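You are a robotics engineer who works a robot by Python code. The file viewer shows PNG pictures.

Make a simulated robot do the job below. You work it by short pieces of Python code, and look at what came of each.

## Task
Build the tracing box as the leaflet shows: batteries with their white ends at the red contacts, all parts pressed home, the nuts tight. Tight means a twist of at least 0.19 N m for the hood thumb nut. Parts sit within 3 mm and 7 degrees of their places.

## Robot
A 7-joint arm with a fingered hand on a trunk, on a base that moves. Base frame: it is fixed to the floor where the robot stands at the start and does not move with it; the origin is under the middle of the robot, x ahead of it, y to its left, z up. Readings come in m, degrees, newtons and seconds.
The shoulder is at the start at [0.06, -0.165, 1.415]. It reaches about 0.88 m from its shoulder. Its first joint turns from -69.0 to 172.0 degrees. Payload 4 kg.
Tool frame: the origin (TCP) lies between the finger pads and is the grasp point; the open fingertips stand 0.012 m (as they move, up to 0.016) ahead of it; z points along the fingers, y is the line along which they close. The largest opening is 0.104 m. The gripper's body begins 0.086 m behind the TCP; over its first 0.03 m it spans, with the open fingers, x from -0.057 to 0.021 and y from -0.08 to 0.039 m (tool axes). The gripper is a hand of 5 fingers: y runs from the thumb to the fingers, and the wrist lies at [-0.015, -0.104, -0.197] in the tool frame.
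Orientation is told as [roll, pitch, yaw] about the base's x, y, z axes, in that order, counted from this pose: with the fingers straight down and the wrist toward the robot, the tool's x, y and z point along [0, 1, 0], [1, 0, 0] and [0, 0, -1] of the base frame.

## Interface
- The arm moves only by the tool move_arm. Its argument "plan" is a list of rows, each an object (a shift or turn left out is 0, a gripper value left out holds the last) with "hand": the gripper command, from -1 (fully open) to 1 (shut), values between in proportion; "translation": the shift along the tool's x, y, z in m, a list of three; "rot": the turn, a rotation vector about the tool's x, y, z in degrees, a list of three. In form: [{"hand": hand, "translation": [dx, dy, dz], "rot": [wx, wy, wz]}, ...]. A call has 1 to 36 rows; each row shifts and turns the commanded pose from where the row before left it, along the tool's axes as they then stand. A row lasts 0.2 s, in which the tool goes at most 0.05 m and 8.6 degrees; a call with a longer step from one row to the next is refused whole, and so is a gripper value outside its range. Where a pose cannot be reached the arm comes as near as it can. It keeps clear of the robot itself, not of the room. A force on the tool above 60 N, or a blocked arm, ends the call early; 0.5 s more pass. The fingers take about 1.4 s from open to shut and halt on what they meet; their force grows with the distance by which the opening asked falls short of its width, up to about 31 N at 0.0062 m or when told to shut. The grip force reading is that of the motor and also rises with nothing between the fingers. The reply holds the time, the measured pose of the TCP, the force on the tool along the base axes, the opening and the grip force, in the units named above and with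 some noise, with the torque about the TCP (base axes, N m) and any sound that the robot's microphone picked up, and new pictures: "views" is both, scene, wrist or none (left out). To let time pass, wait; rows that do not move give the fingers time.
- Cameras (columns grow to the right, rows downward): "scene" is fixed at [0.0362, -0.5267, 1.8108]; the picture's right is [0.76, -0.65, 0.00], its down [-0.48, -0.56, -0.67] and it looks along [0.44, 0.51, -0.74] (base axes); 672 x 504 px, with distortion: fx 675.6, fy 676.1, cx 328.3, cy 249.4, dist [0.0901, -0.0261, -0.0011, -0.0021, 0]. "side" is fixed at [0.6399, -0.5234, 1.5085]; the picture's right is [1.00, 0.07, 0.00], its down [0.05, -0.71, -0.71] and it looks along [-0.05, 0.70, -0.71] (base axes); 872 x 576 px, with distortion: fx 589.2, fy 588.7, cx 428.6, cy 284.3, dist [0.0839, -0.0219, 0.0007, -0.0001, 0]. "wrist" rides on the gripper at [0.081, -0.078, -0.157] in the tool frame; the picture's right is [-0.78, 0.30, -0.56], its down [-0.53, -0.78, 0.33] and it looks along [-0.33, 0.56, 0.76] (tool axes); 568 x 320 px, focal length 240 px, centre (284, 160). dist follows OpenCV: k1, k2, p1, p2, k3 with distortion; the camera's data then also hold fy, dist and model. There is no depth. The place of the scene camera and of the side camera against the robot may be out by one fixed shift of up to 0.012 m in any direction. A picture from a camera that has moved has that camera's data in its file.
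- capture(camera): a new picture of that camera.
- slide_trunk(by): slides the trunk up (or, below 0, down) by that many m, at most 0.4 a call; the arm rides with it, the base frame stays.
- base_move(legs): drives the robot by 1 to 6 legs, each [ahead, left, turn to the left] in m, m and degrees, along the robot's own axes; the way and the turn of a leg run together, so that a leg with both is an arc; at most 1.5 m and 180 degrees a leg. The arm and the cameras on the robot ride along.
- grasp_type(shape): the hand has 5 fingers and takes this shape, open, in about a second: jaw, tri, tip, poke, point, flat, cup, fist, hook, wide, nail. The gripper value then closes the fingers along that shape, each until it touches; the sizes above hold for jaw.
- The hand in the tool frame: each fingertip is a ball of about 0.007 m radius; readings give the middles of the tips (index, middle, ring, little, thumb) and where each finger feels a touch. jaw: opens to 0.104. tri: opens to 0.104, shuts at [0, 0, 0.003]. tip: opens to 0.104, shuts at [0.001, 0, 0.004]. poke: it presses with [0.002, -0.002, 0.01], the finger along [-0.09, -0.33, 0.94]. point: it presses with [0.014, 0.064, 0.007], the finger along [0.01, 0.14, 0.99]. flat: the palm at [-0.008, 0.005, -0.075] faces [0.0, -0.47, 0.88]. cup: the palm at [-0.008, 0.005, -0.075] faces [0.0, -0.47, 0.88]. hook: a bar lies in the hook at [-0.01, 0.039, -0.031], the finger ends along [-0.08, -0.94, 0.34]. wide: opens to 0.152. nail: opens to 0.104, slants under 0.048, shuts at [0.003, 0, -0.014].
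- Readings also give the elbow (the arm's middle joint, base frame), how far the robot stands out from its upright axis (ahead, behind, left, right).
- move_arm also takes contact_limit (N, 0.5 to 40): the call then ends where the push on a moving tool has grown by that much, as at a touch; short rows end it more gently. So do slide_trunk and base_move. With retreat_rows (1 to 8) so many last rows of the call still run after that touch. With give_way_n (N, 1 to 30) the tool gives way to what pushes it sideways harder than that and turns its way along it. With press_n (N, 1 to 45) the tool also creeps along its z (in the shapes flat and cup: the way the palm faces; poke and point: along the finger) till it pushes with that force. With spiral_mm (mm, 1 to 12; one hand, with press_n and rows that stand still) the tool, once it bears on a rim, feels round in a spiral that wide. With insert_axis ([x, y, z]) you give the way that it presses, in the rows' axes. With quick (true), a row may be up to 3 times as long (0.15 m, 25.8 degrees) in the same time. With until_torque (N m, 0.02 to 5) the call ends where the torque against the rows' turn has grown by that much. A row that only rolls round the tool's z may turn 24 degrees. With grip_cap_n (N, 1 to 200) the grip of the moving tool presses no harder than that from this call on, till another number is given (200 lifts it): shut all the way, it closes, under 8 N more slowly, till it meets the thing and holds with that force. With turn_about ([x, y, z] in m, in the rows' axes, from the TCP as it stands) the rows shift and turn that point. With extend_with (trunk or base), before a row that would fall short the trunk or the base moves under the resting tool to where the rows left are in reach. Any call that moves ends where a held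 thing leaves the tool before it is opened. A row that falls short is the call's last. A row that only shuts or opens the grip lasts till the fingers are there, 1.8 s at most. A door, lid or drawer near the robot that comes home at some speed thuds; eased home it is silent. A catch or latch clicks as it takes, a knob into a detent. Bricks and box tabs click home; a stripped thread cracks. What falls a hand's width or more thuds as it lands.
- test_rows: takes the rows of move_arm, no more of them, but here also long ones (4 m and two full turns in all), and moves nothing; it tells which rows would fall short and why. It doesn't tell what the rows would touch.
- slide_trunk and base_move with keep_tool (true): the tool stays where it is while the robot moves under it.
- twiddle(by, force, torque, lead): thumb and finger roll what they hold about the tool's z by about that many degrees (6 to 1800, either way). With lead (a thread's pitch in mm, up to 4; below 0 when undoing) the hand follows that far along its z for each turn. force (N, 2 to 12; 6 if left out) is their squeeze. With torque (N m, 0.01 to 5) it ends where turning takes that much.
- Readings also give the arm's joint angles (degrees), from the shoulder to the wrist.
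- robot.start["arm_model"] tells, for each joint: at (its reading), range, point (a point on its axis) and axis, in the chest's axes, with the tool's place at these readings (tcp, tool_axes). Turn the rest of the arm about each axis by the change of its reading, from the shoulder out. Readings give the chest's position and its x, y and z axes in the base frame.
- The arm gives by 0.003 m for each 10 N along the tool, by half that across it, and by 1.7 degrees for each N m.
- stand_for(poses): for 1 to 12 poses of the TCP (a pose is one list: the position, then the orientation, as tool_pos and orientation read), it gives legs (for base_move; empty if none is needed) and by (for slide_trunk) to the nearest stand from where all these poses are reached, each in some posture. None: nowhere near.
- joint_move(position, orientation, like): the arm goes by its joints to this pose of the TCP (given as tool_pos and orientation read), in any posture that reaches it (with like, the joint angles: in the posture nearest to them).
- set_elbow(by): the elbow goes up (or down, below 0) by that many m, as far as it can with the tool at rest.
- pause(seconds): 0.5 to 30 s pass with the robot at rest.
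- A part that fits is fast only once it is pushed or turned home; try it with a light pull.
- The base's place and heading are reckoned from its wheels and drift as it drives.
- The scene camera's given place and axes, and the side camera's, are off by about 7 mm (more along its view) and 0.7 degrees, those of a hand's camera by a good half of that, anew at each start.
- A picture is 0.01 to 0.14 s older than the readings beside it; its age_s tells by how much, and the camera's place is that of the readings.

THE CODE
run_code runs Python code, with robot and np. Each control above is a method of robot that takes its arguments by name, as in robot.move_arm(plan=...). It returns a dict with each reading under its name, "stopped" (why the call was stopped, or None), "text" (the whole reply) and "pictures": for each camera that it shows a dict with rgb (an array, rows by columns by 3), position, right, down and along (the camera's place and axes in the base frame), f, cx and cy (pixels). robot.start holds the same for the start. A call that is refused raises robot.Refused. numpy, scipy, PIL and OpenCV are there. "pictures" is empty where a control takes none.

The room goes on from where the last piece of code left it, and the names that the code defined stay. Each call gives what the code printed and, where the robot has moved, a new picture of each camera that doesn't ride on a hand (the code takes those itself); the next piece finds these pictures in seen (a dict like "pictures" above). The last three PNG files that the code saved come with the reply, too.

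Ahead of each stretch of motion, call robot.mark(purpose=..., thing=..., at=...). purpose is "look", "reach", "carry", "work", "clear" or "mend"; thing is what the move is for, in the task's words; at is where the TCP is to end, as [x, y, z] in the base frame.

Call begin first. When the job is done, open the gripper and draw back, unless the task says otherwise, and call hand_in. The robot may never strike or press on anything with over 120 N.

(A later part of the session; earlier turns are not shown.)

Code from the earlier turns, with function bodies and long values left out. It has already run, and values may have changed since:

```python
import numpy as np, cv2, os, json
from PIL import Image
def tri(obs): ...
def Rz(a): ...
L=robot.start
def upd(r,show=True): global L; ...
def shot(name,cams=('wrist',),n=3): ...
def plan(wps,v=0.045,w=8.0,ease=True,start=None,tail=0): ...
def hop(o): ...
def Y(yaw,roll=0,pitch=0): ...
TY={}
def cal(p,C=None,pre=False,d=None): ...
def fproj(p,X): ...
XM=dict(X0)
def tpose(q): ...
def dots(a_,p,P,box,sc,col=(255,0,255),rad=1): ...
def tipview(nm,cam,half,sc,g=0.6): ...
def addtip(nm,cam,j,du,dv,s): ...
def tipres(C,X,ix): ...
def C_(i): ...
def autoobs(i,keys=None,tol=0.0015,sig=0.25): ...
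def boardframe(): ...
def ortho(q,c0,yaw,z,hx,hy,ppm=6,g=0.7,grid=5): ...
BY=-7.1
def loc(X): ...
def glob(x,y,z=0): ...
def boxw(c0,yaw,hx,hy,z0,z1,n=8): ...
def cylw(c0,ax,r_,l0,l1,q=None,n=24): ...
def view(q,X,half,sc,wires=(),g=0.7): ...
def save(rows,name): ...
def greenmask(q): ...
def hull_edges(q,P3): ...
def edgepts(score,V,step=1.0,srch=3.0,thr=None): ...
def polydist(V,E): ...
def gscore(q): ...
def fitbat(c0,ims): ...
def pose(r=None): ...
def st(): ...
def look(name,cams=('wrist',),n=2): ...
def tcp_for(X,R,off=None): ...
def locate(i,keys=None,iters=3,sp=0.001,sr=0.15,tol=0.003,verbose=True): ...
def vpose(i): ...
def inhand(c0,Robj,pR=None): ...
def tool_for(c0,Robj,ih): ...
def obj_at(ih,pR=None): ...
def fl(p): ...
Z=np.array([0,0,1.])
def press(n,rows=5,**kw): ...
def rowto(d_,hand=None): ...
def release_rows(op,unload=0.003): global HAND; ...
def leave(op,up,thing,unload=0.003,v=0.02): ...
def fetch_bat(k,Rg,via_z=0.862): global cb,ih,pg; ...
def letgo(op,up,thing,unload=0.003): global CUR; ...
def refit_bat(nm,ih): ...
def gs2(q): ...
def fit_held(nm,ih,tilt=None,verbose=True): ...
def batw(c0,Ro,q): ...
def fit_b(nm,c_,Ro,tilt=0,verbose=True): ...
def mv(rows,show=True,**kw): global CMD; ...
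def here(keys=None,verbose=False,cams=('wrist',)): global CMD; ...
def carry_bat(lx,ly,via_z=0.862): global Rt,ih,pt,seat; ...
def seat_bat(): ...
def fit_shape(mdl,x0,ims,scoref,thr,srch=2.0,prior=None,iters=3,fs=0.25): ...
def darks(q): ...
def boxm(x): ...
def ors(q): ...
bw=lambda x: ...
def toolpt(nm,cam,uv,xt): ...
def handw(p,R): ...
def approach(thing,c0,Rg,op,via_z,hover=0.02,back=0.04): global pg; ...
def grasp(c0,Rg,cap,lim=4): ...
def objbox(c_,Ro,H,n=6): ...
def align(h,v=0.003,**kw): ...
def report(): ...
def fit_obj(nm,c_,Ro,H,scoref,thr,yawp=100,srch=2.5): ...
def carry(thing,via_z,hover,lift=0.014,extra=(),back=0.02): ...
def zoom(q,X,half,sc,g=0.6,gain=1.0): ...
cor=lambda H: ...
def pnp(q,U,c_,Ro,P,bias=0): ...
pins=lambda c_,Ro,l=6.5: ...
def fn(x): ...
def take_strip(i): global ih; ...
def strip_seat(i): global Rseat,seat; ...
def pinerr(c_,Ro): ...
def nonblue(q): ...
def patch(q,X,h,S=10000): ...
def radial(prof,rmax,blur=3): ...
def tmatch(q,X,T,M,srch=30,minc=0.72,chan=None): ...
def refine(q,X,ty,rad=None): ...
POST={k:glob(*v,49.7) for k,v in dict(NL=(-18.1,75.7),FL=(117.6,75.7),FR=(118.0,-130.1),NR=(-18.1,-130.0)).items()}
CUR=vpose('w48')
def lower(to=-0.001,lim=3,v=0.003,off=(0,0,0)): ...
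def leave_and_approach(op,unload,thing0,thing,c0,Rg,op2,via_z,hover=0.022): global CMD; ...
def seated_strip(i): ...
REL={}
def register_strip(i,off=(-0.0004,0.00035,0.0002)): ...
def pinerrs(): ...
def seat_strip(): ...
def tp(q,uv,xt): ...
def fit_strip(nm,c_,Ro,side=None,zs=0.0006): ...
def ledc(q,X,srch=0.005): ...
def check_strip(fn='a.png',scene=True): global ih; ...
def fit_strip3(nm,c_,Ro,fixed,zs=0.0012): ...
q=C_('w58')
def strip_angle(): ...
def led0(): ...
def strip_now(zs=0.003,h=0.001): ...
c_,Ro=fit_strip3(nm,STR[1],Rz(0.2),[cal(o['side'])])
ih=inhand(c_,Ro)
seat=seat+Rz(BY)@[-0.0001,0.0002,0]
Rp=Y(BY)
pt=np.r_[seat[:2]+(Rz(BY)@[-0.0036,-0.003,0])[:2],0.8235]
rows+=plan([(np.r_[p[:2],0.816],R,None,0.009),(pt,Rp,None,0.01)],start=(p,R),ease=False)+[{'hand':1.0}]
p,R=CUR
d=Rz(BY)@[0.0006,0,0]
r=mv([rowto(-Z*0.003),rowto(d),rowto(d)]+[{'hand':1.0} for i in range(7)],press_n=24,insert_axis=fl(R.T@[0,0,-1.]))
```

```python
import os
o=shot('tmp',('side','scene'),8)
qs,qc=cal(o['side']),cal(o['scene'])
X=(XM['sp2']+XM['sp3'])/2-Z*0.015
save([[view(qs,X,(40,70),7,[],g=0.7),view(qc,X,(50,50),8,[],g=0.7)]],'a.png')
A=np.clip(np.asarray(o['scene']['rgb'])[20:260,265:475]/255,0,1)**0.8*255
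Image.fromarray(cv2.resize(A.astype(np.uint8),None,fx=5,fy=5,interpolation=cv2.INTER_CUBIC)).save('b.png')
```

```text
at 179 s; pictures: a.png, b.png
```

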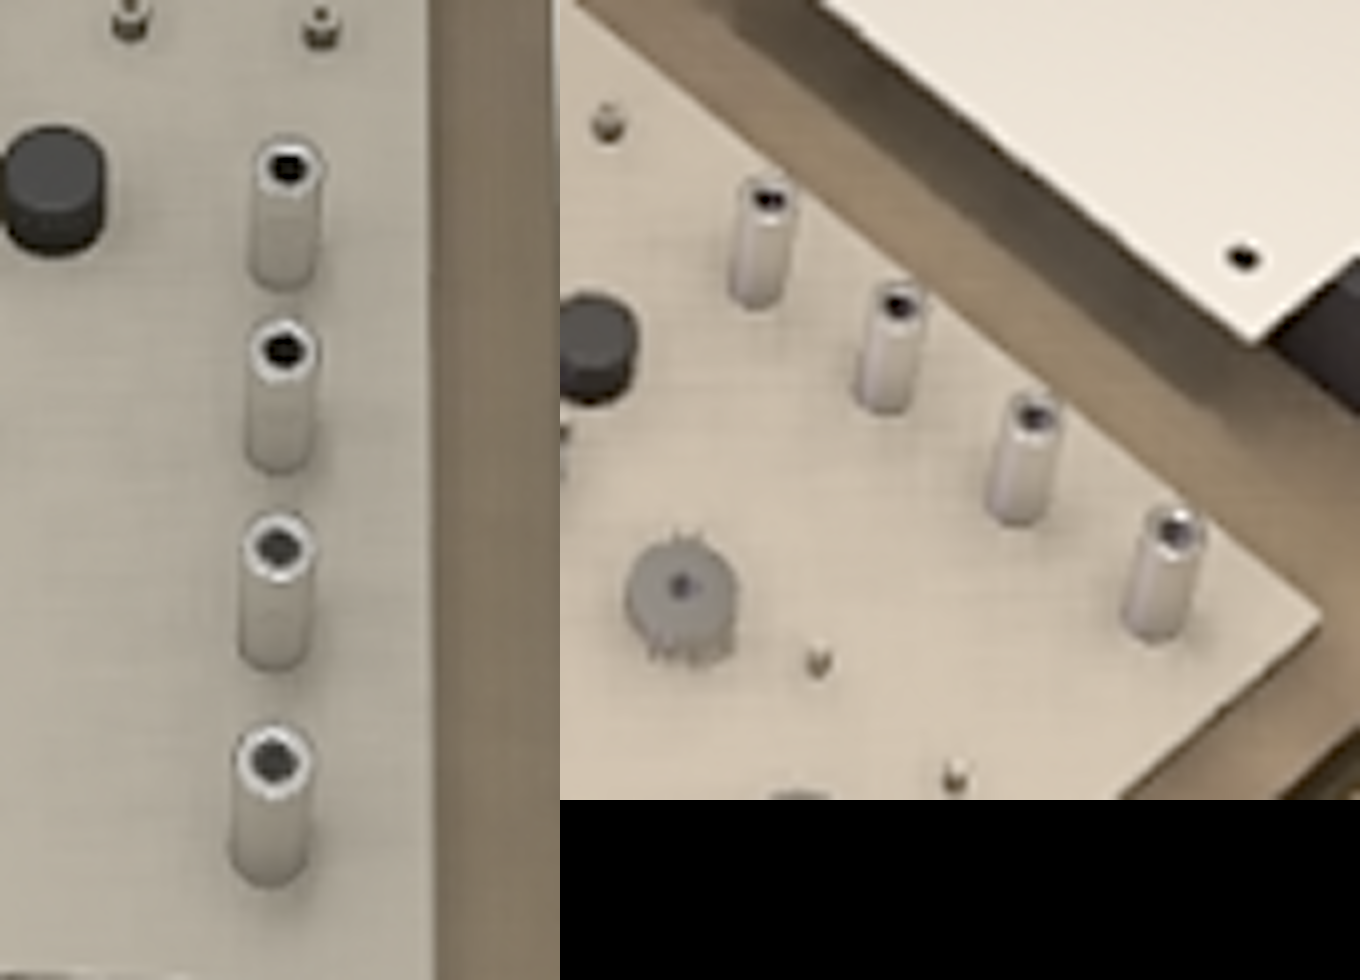

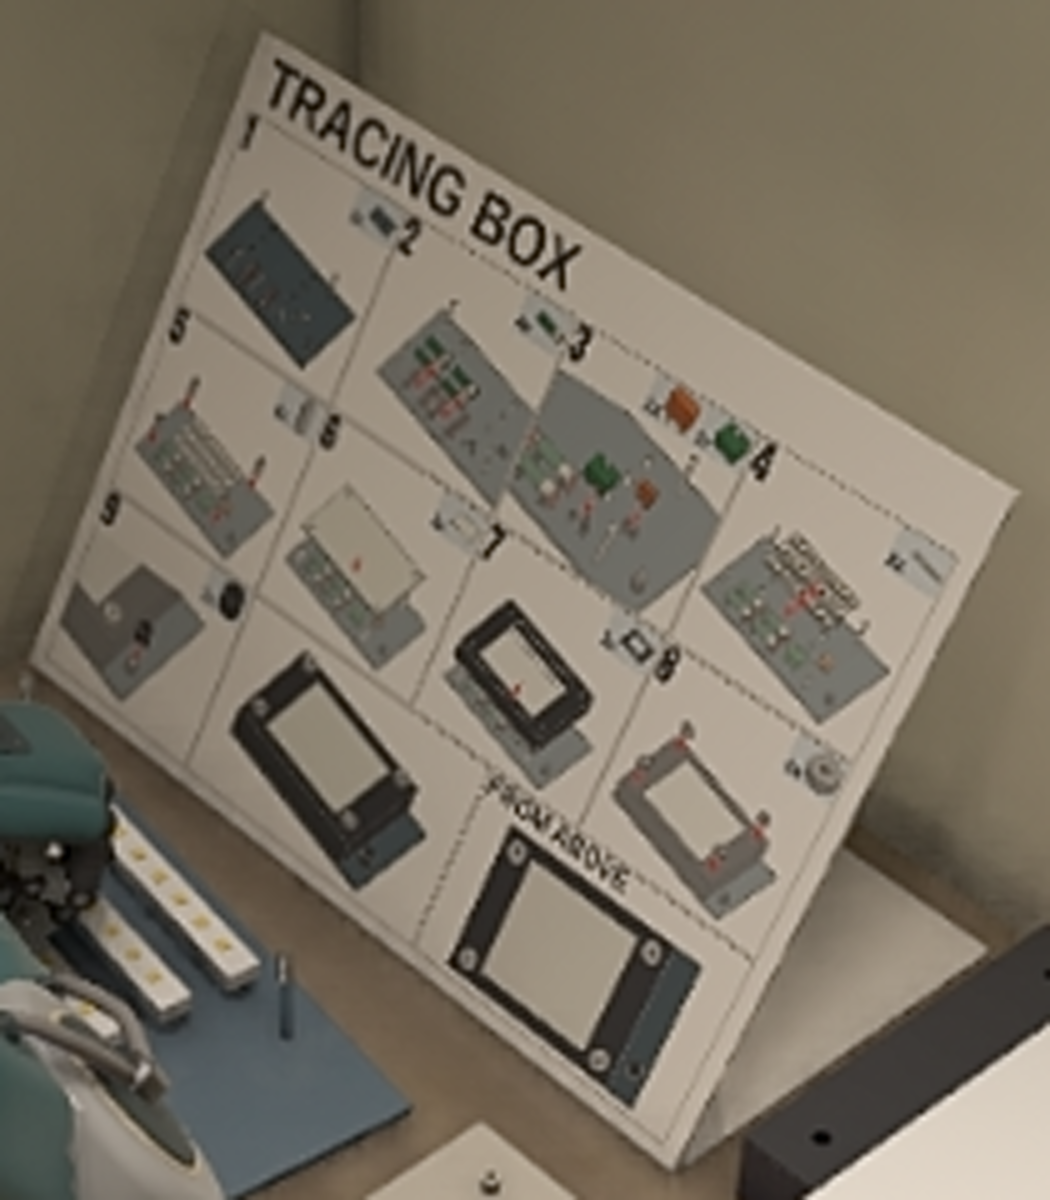

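```python
SPL=0.034;SPR=0.007
def sp_grip(k): return np.r_[XM[k][:2],0.7872+SPL-0.009]
p,R=CUR
robot.mark(purpose='clear',thing='light strip',at=fl(p+Z*0.03))
CMD=None
rows=plan([(p+Z*0.004,R,None,0.011),(p+Z*0.03,R,None,0.02)],start=(p-Z*0.009,R),ease=False)
mv(rows,show=False);nm,p,R=here();REL[1]=nm;register_strip(1)
PINCH=np.array([0.0003,0,0.0037]);Rg=Y(0);c0=sp_grip('sp1');pg=tcp_for(c0,Rg)
robot.mark(purpose='reach',thing='spacer',at=fl(pg))
mv(plan([(np.r_[p[0]+0.003,p[1]-0.03,0.866],R,None,0.035),(np.r_[pg[0]-0.005,pg[1]+0.04,0.866],Rg,hop(0.08),0.045),(np.r_[pg[:2],0.856],Rg,-1,0.03)],start=CUR),show=False)
upd(robot.grasp_type(shape='tip'));HAND=-1.0
here()
mv(plan([(pg+Z*0.03,Rg,hop(0.03),0.003),(pg+Z*0.022,Rg,None,0.008)],start=CUR,ease=False,tail=1));nm,p,R=here()
print((p-pg)*1000);seated_strip(1)
save([[view(C_(nm),c0,(100,70),5,[cylw(XM['sp1'],[0,0,-1],SPR,0,SPL,C_(nm))])]],'a.png')
```

```text
w82 [9] at [599.8 327.2 842.6] [-0.38  0.36 -7.21] corr [-0.5  0.1 -0.1]
    cmd reset
time_s=183.8 | tool_p=[0.662, -0.0739, 0.8543] | orient=[-0.1, -0.1, 0.2] | wrist_=[-0.3, -0.1, -0.4] | torque=[0.02, 0.0, 0.03] | openin=0.1029 | grippe=0.0 | stoppe=None
  w83 [8] at [662.3 -72.7 854.1] [-0.04 -0.21  0.05] corr [ 0.1  0.5 -0.4]
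    act-cmd [ 0.6  1.4 -1.9] [-0.04 -0.21  0.05]
time_s=185.3 | tool_p=[0.662, -0.0757, 0.839] | orient=[0.1, 0.0, 0.1] | wrist_=[-0.8, -0.1, -0.8] | torque=[0.03, 0.01, 0.02] | openin=0.03 | grippe=0.1 | stoppe=None
   > joints allow a turn about the tool's z of: [160.0, -30.0]
  w84 [9] at [661.8 -74.6 838.3] [ 0.09 -0.11  0.01] corr [-0.3  1.1 -0.9]
    act-cmd [ 0.6  0.7 -1.5] [ 0.05 -0.32  0.06]
[ 0.029  -0.5966 22.3968]
seated 1 0(3):[0.3 0.2 0.4] 1(3):[0.2 0.2 0.2] 2(3):[0.2 0.2 0.4] 3(3):[0.3 0.2 0.4] 4(3):[0.2 0.1 0.4] 5(3):[0.3 0.  0.7] 6(3):[ 0.1 -0.1  0.3] 7(2):[ 0.3 -0.3  0.6]
at 185 s; pictures: scene, side, a.png
```

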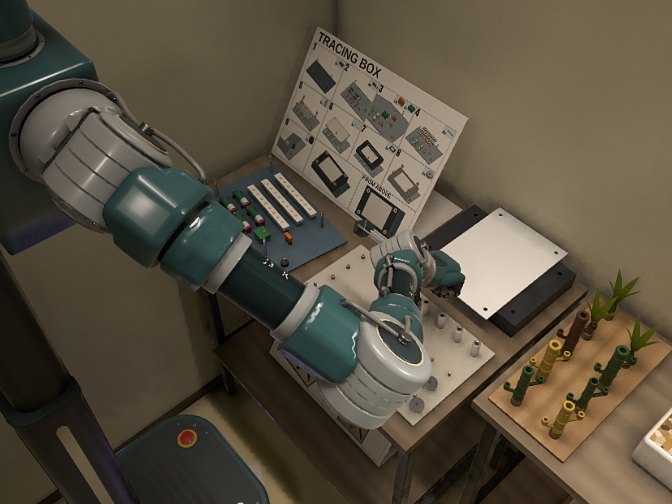

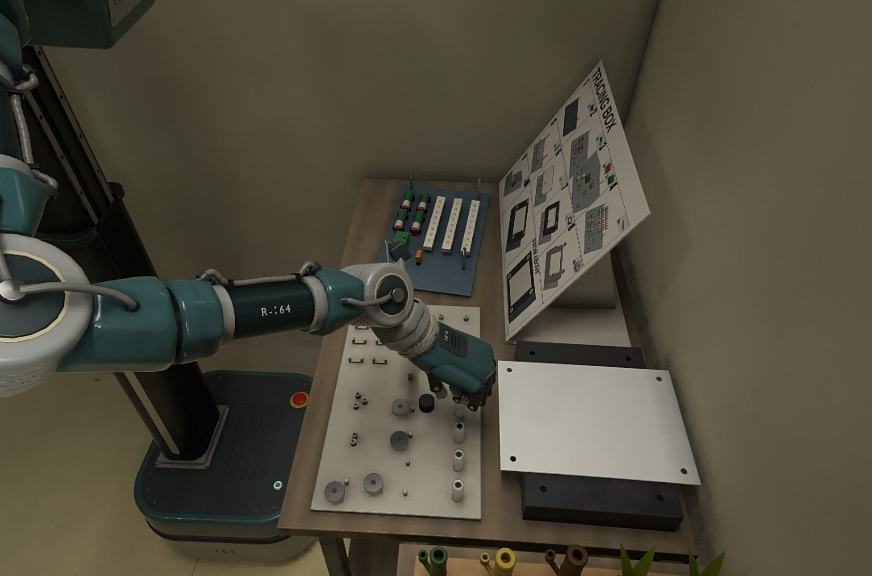

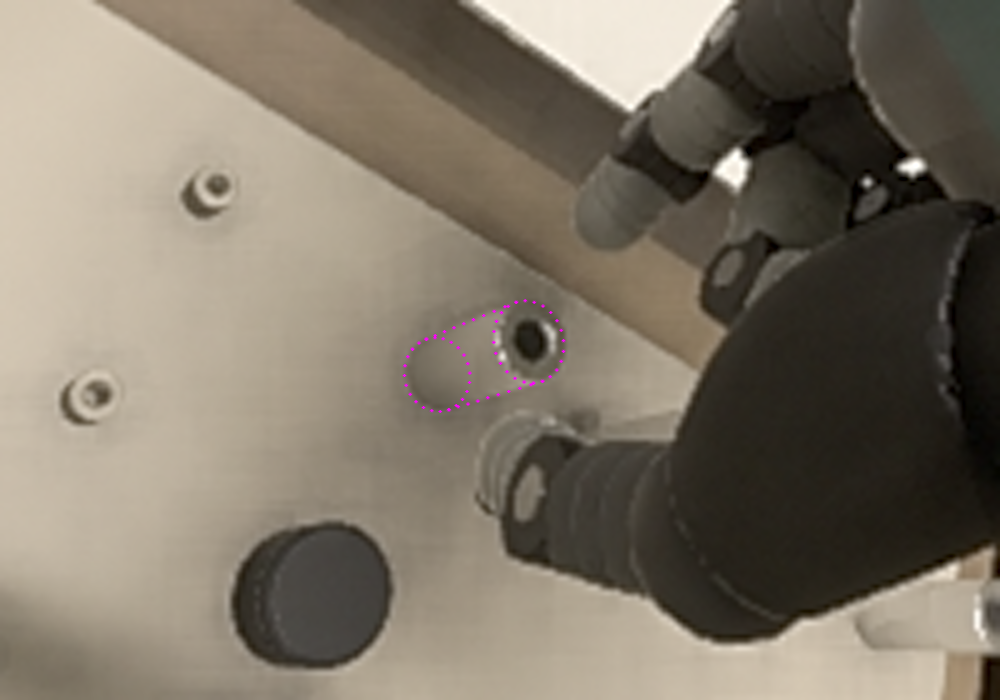

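```python
def take_spacer(k,Rg,cap=9):
    global ih
    c0=sp_grip(k);TY.pop(k,None)
    out=grasp(c0,Rg,cap);assert out is not None
    nm,p,R=out;print(L['fingertips'][0],L['fingertips'][4])
    top=np.r_[XM[k][:2],0.7872+SPL];q=C_(nm);r_=refine(q,top,'dark')
    if r_: print('  top moved',np.round((r_[1]-top)*1000,2),r_[2]);top=r_[1]
    ih=inhand(top-Z*SPL,Rg@Y(0).T);print('  ih',np.round(ih[0]*1000,2))
    save([[view(q,c0,(50,35),10,[cylw(top,[0,0,-1],SPR,0,SPL,q)])]],'b.png');return nm
nm0=take_spacer('sp1',Y(0))
assert 0.008<L['opening']<0.017
seat=POST['FR'].copy();Rseat=Rz(-5)
nm,e_=carry('spacer',0.882,0.007,lift=0.022,back=0.015)
o=shot('tmp',('side','scene'),6);qs,qc=cal(o['side']),cal(o['scene']);q=C_(nm)
c_,Ro=obj_at(ih)
W=lambda qq:[cylw(c_,Ro[:,2],SPR,0,SPL,qq),cylw(seat,[0,0,-1],0.003,0,0.0497,qq,12)]
save([[view(q,c_,(50,35),10,W(q))],[view(qs,c_,25,10,W(qs)),view(qc,c_,25,10,W(qc))]],'a.png')
```

```text
time_s=186.9 | tool_p=[0.6624, -0.0751, 0.8161] | orient=[0.1, 0.0, 0.2] | wrist_=[-0.1, -0.2, -1.0] | torque=[-0.03, -0.01, -0.02] | openin=0.0286 | grippe=0.1 | stoppe=None
   > joints allow a turn about the tool's z of: [170.0, -30.0]
time_s=188.4 | tool_p=[0.6623, -0.0753, 0.8162] | orient=[0.0, 0.0, 0.1] | wrist_=[-0.6, 0.5, -0.8] | torque=[0.02, 0.0, 0.0] | openin=0.0078 | grippe=8.3 | stoppe=None
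   > mean force: [-0.04, -0.18, 0.23]
   > touch: [[-0.0004, 0.0074, 0.0043], -, -, -, [-0.0015, -0.0056, 0.0027]]
   > joints allow a turn about the tool's z of: [170.0, -30.0]
  w85 [5] at [662.1 -74.2 817. ] [0.08 0.02 0.1 ] corr [-0.5  0.7 -0.1]
    act-cmd [ 1.1  0.6 -0.4] [ 0.13 -0.31  0.16]
[0.0013, 0.0106, 0.0039] [-0.0006, -0.0123, 0.0027]
  top moved [ 1.79 -2.77  0.  ] 0.0033420792788605744
  ih [-2.39  1.44 29.83]
Traceback (most recent call last):
  File "code106", line 11, in <module>
    assert 0.008<L['opening']<0.017
           ^^^^^^^^^^^^^^^^^^^^^^^^
AssertionError
at 188 s; pictures: scene, side, b.png
```

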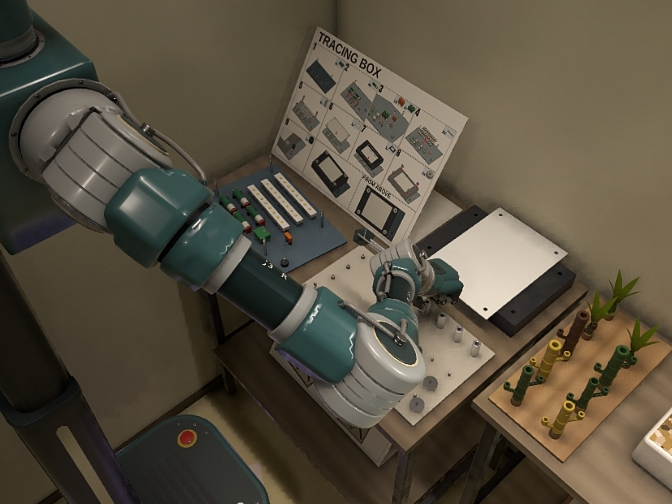

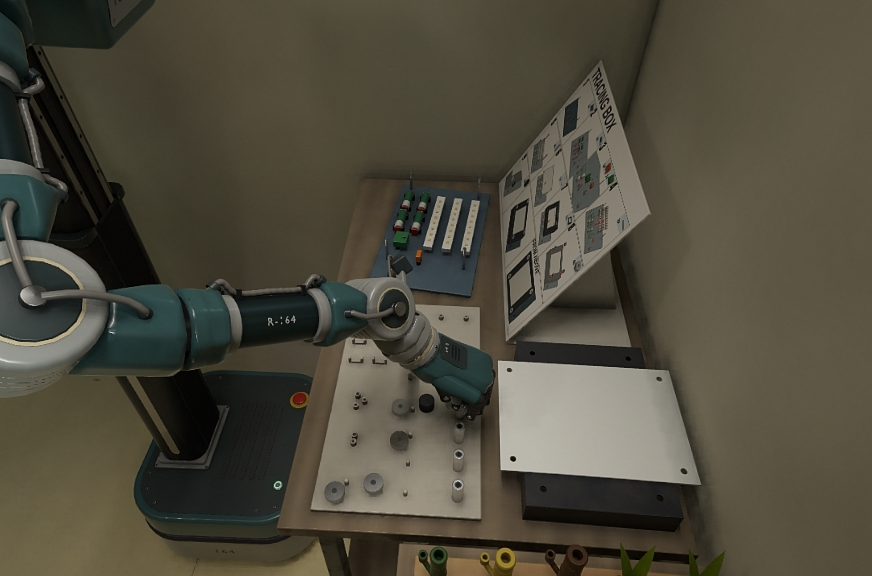

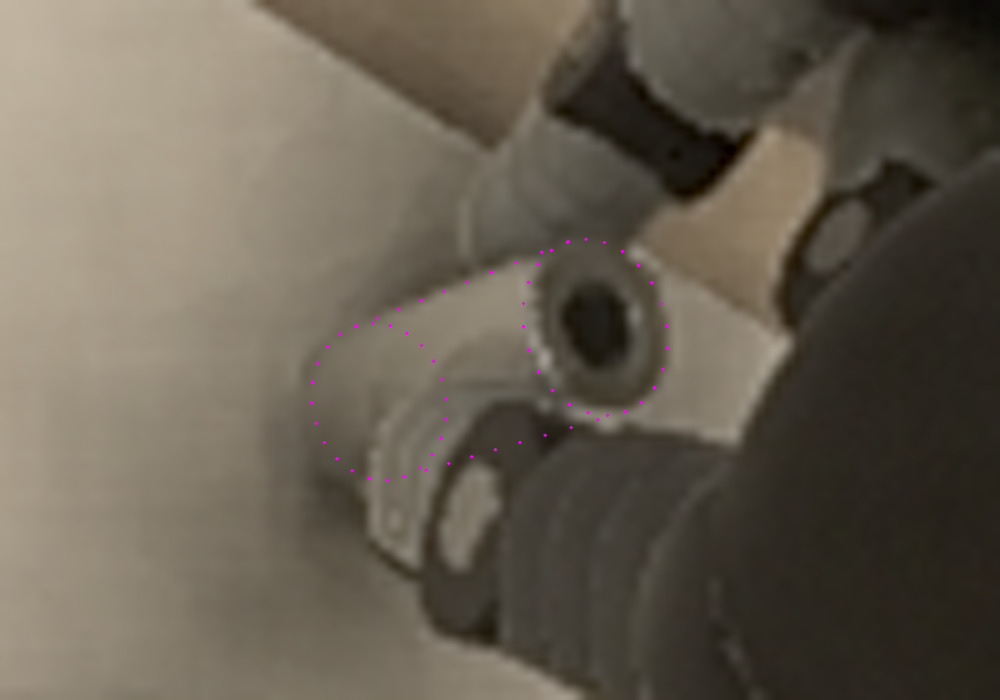

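```python
upd(robot.pause(seconds=0.5));nm,p,R=here();q=C_(nm);print(L['fingertips'][0],L['fingertips'][4])
top=np.r_[XM['sp1'][:2],0.7872+SPL];r_=refine(q,top+[0.002,-0.003,0],'dark');print((r_[1]-top)*1000, R.T@(r_[1]-p)*1000)
o=shot('tmp',('side','scene'),6);qs,qc=cal(o['side']),cal(o['scene'])
c_=r_[1]-Z*SPL
W=lambda qq:[cylw(c_,Z,SPR,0,SPL,qq)]
save([[view(q,c_+Z*0.02,(50,35),10,W(q))],[view(qs,c_,25,10,W(qs)),view(qc,c_,25,10,W(qc))]],'a.png')
```

```text
time_s=188.9 | tool_p=[0.6623, -0.0752, 0.8161] | orient=[0.0, 0.0, 0.2] | wrist_=[0.2, -0.1, 0.3] | torque=[0.05, 0.0, 0.03] | openin=0.0078 | grippe=9.0 | stoppe=None
   > mean force: [-0.18, -0.58, -0.03]
   > touch: [[-0.0011, 0.007, 0.0039], -, -, -, [-0.0011, -0.0071, 0.0035]]
  w86 [5] at [662.1 -74.1 817. ] [0.08 0.02 0.13] corr [-0.5  0.8 -0.1]
    act-cmd [ 1.   0.7 -0.4] [ 0.13 -0.3   0.19]
[0.0013, 0.0106, 0.0039] [-0.0006, -0.0123, 0.0027]
[ 1.5107 -2.6396  0.    ] [-2.3073  1.2366 -4.1831]
at 189 s; pictures: scene, side, a.png
```

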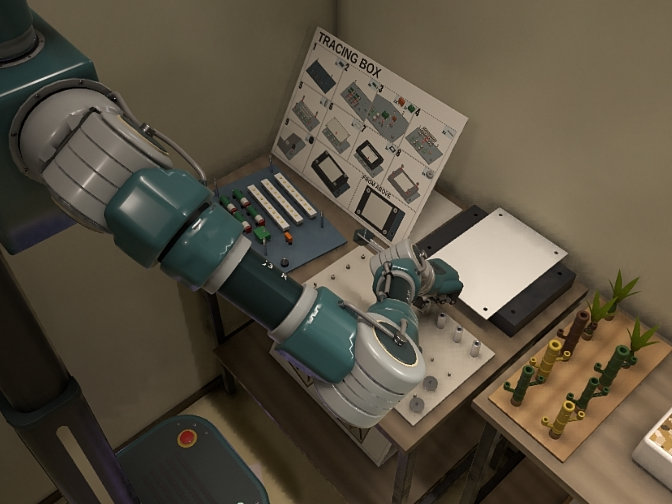

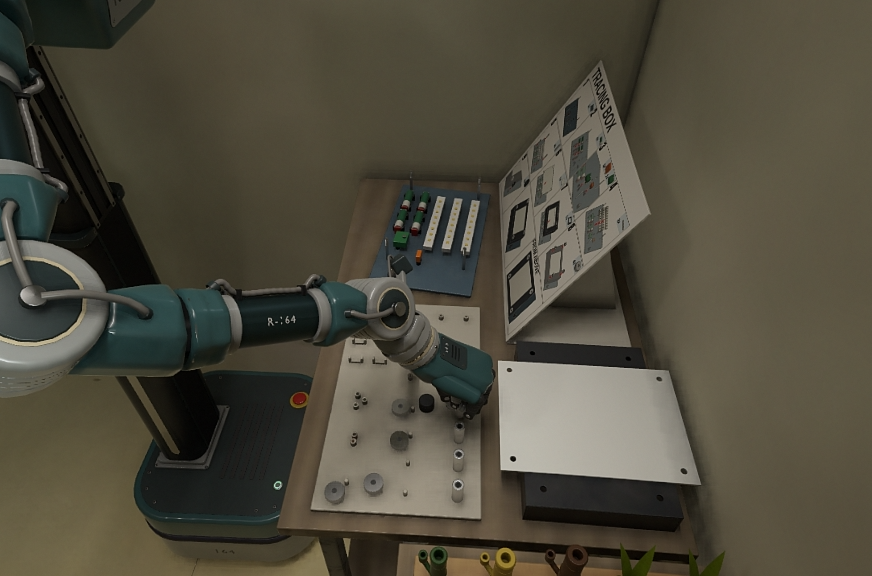

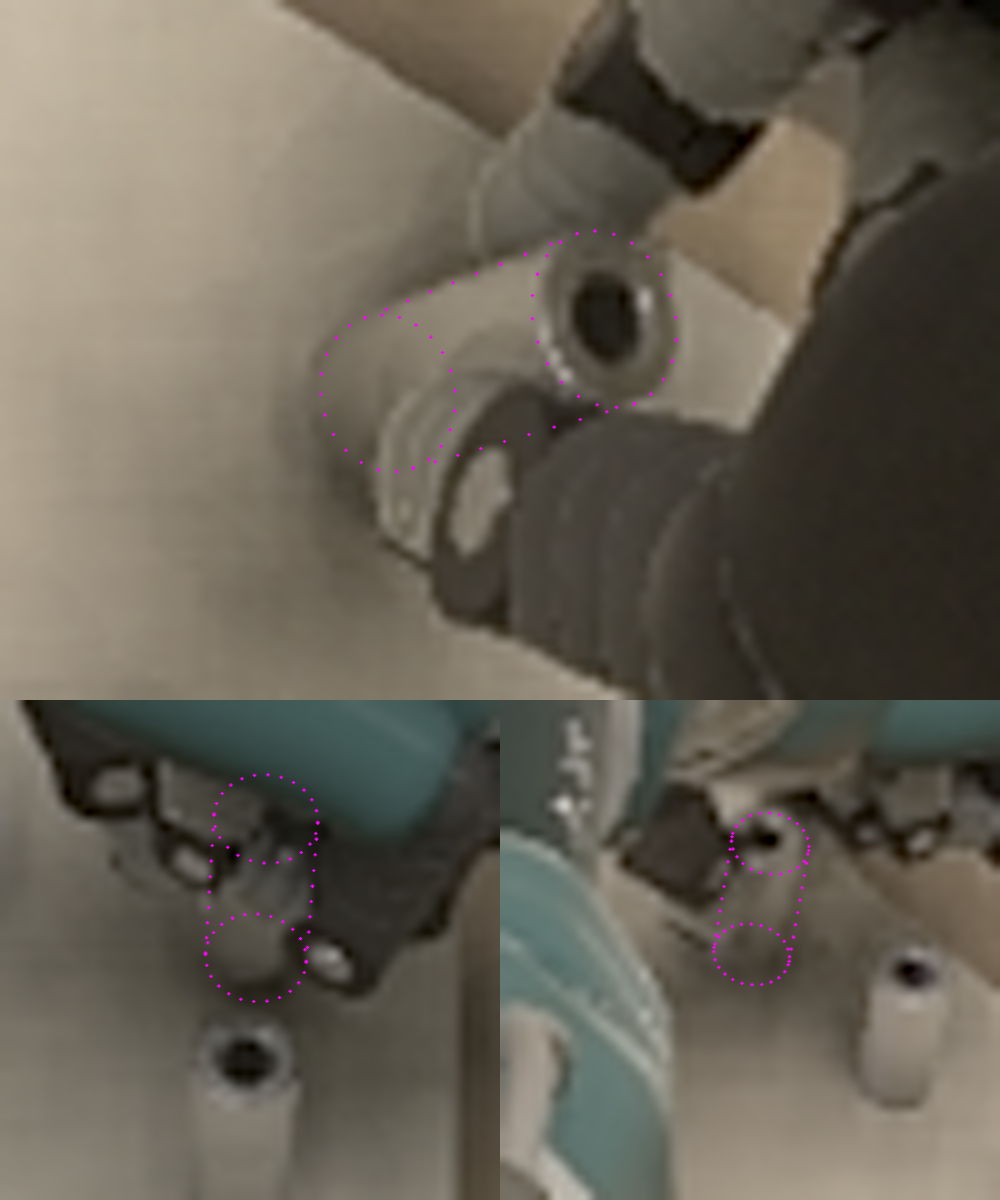

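```python
def darkc(q,X,rad=2.2):
    uv=fproj(q,X)[0];A=np.asarray(q['rgb'],np.float32).mean(2)
    for it in range(4):
        gy,gx=np.mgrid[int(uv[1])-6:int(uv[1])+8,int(uv[0])-6:int(uv[0])+8];m=np.hypot(gx-uv[0],gy-uv[1])<rad;v_=A[gy,gx]
        w_=np.clip((v_[m].min()+v_[m].max())/2-v_,0,None)*m;uv=np.array([(gx*w_).sum(),(gy*w_).sum()])/w_.sum()
    return uv
for k in ('sp2','sp3','sp4'): print(k,darkc(qc,XM[k])-fproj(qc,XM[k])[0])
X,e_=tri([(q,r_[0]),(qc,darkc(qc,r_[1]+Z*0.001))]);print((X-top)*1000,e_*1000,R.T@(X-p)*1000)
ih=inhand((X+r_[1])/2-Z*SPL,np.eye(3))
seat=POST['FR'].copy();Rseat=Rz(-5)
nm,e_=carry('spacer',0.882,0.007,lift=0.022,back=0.015)
o=shot('tmp',('side','scene'),6);qs,qc=cal(o['side']),cal(o['scene']);q=C_(nm)
c_,Ro=obj_at(ih)
W=lambda qq:[cylw(c_,Ro[:,2],SPR,0,SPL,qq),cylw(seat,[0,0,-1],0.003,0,0.0497,qq,12)]
save([[view(q,c_,(50,35),10,W(q))],[view(qs,c_,25,10,W(qs)),view(qc,c_,25,10,W(qc))]],'a.png')
save([[view(q,c_,(50,35),10,[])],[view(qs,c_,25,10,[]),view(qc,c_,25,10,[])]],'b.png')
```

```text
sp2 [-0.7329 -0.0584]
sp3 [-0.3725 -0.0773]
sp4 [-0.7227 -0.159 ]
[ 0.2654 -1.5821  1.7277] 0.3002051238949905 [-1.2445 -0.0068 -5.9088]
time_s=191.9 | tool_p=[0.6605, 0.2192, 0.8704] | orient=[-0.2, 0.0, -4.7] | wrist_=[-0.5, -0.3, 0.9] | torque=[0.02, -0.01, 0.0] | openin=0.0089 | grippe=8.5 | stoppe=None
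   > touch: [[0.0002, 0.0072, 0.005], -, -, -, [-0.0011, -0.0066, 0.0028]]
   > joints allow a turn about the tool's z of: [90.0, -190.0]
  w87 [23] at [660.8 219.6 871.5] [-0.24 -0.02 -4.87] corr [-0.7  0.2  0.8]
    act-cmd [-0.7  0.2 -2.1] [-0.19 -0.31  0.19]
  err [-0.39 -0.66  4.64] [-0.32 -0.01  0.  ]
at 192 s; pictures: scene, side, a.png, b.png
```

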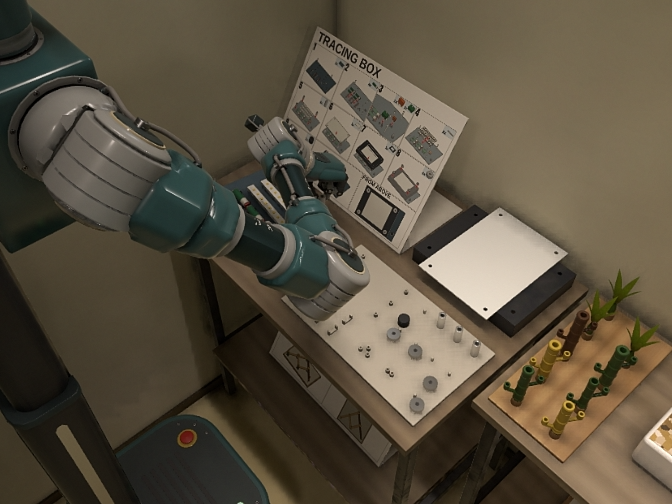

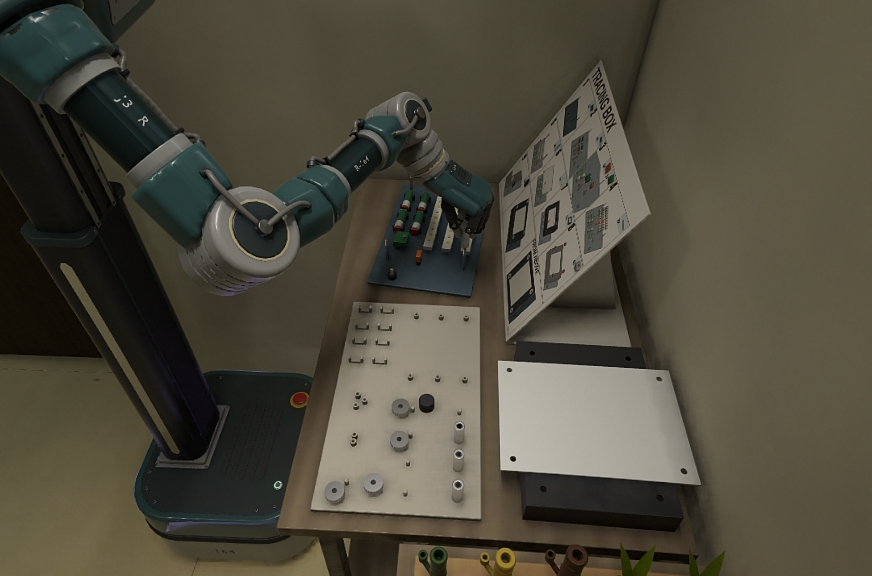

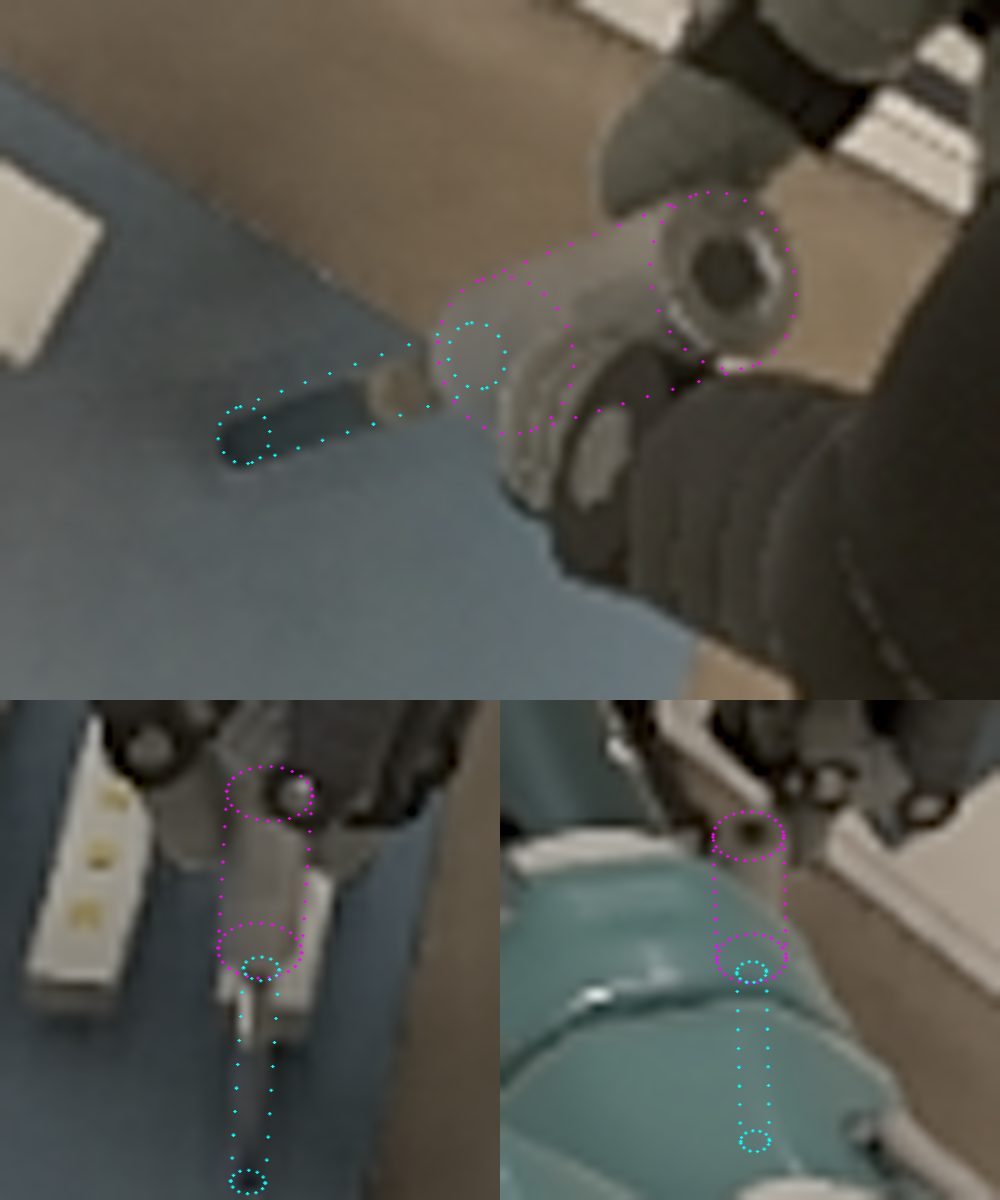

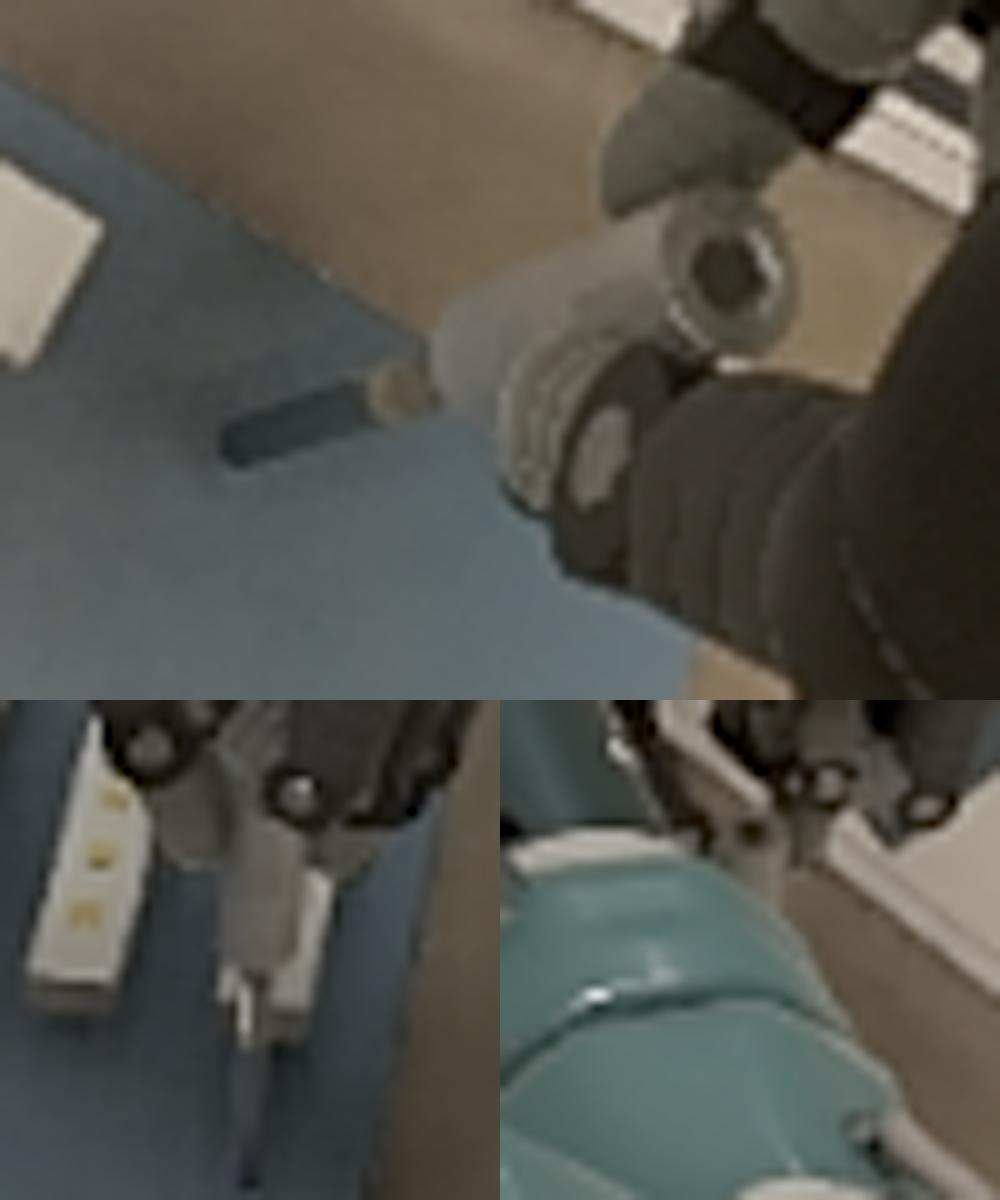

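```python
ih=(ih[0]+np.array([0.0004,-0.0003,0.0003]),ih[1])
def slide_on(lim=2.5,zend=0.7883):
    p,R=CUR;pt,Rt=tool_for(seat,Rseat,ih);dz=zend-seat[2]
    robot.mark(purpose='carry',thing='spacer',at=fl(pt+Z*dz))
    r=mv(plan([(np.r_[pt[:2],min(p[2]-0.001,pt[2]+0.003)],Rt,None,0.003),(pt-Z*0.005,Rt,None,0.003),(pt+Z*(dz+0.004),Rt,None,0.005),(pt+Z*(dz-0.002),Rt,None,0.003)],start=CUR,ease=False),contact_limit=lim)
    nm,e_=report();print('  bottom z',obj_at(ih)[0][2]);return nm
def show_sp(nm,fn='a.png'):
    o=shot('tmp',('side','scene'),6);qs,qc=cal(o['side']),cal(o['scene']);q=C_(nm);c_,Ro=obj_at(ih)
    W=lambda qq:[cylw(c_,Ro[:,2],SPR,0,SPL,qq),cylw(seat,[0,0,-1],0.0025,0,0.0497,qq,12)]
    save([[view(q,c_+Z*0.008,(50,35),10,W(q))],[view(qs,c_+Z*0.008,25,10,W(qs)),view(qc,c_+Z*0.008,25,10,W(qc))]],fn)
nm=slide_on();show_sp(nm)
```

```text
time_s=195.0 | tool_p=[0.6621, 0.2191, 0.8262] | orient=[0.2, 0.5, -4.7] | wrist_=[-1.0, -1.8, 0.0] | torque=[-0.05, 0.02, 0.03] | openin=0.0094 | grippe=8.9 | stoppe=stopped in row 13: the force on the tool changed by as much as was asked; the commanded pose now lies on the row's line, as far along as the tool got
   > touch: [[-0.0009, 0.0071, 0.0035], -, -, -, [-0.0006, -0.0073, 0.0033]]
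   > joints allow a turn about the tool's z of: [110.0, -70.0]
   > stopped in row 13: the force on the tool changed by as much as was asked; the commanded pose now lies on the row's line, as far along as the tool got
  w88 [24] at [661.7 220.  826.2] [ 0.23  0.45 -4.78] corr [-0.4  0.4  0.1]
    cmd reset
  err [ -0.1    0.43 -40.99] [0.18 0.41 0.09]
  bottom z 0.7969602297473196
at 195 s; pictures: scene, side, a.png
```

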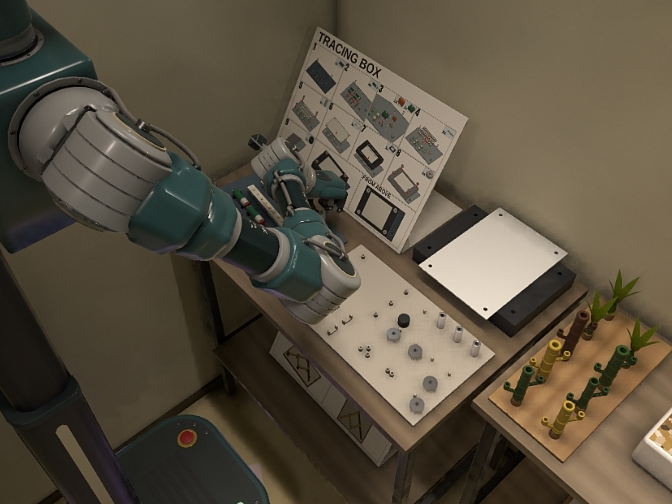

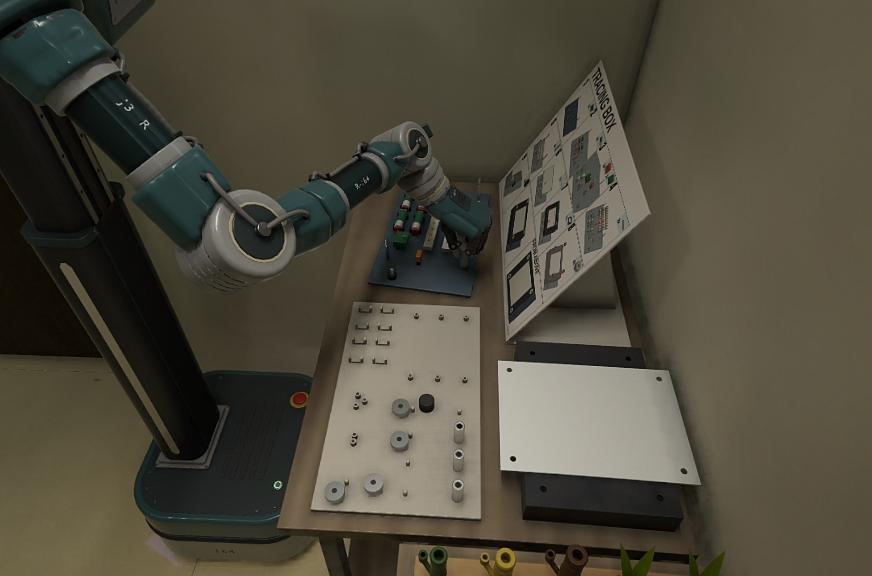

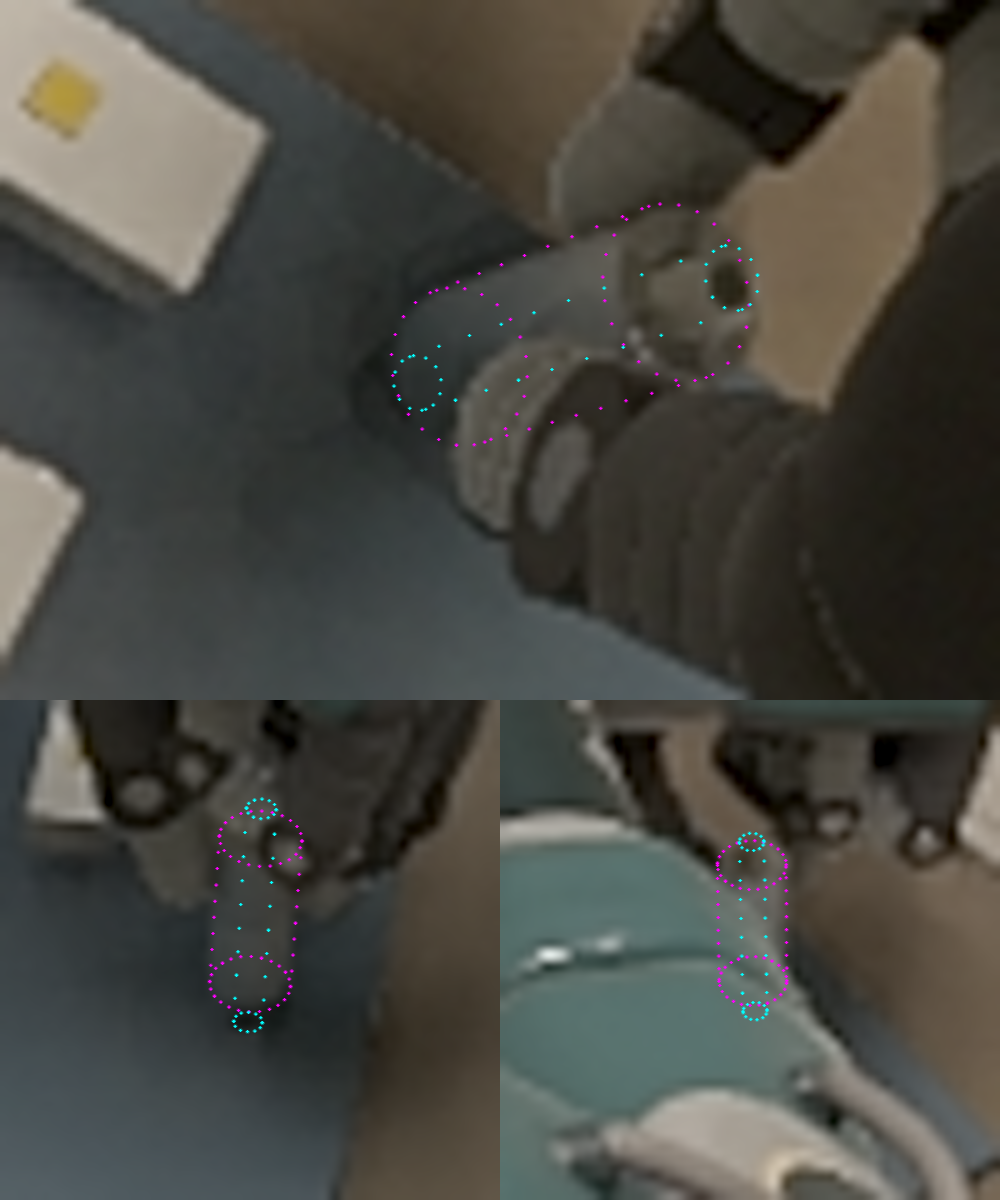

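```python
r=mv([rowto([-0.0004,-0.0008,-0.004]),rowto([0,0,-0.004]),rowto([0,0,-0.002])],contact_limit=5);nm,e_=report();print(obj_at(ih)[0][2])
def next_spacer(k,Rg):
    global CMD
    p,R=CUR;CMD=None
    robot.mark(purpose='clear',thing='spacer',at=fl(p+Z*0.04))
    rows=release_rows(0.028,0.0);rows+=plan([(np.r_[p[:2],0.856],R,None,0.02)],start=(p,R),ease=False)
    mv(rows,show=False);nm,p,R=here();q=C_(nm);b_=np.r_[seat[:2],0.7883]
    v1=view(q,b_+Z*0.02,(50,35),8,[cylw(b_,Z,SPR,0,SPL,q)])
    if k is None: save([[v1]],'c.png');return
    nm,p,R=approach('spacer',sp_grip(k),Rg,0.028,0.866,hover=0.02);print((p-pg)*1000);q=C_(nm)
    r_=refine(q,XM[k],'dark');print('  top',(r_[1]-XM[k])*1000)
    save([[v1],[view(q,sp_grip(k),(50,35),8,[cylw(XM[k],[0,0,-1],SPR,0,SPL,q)])]],'c.png')
if obj_at(ih)[0][2]<0.7915: next_spacer('sp2',Y(0))
```

```text
time_s=195.9 | tool_p=[0.6634, 0.2195, 0.8177] | orient=[0.1, 0.6, -4.7] | wrist_=[-0.8, -0.4, -0.2] | torque=[0.01, 0.0, -0.02] | openin=0.0094 | grippe=8.9 | stoppe=None
   > touch: [[0.0006, 0.0071, 0.0046], -, -, -, [-0.0001, -0.0073, 0.0026]]
   > joints allow a turn about the tool's z of: [110.0, -60.0]
  w89 [24] at [661.7 219.6 817.1] [ 0.16  0.55 -4.79] corr [-1.  -0.  -0.1]
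    act-cmd [0.4 0.4 0.8] [-0.06  0.11 -0.01]
  err [ -0.12   0.03 -50.14] [0.12 0.52 0.08]
0.7878106396002497
  w90 [24] at [661.1 218.7 855. ] [ 0.15  0.53 -4.84] corr [-1.3 -1.1  0.6]
    cmd reset
time_s=200.6 | tool_p=[0.6645, -0.1149, 0.8365] | orient=[0.0, 0.0, 0.0] | wrist_=[0.7, 0.2, -0.2] | torque=[-0.01, 0.0, -0.03] | openin=0.0276 | grippe=0.1 | stoppe=None
   > joints allow a turn about the tool's z of: [180.0, -20.0]
  w91 [6] at [ 663.9 -113.   835.7] [ 0.04 -0.1  -0.04] corr [-0.7  1.8 -0.8]
    act-cmd [ 2.   1.  -0.2] [ 0.04 -0.1  -0.04]
[ 2.0068  0.9807 19.8441]
  top [ 0.1973 -0.0435  0.    ]
at 201 s; pictures: scene, side, c.png
```

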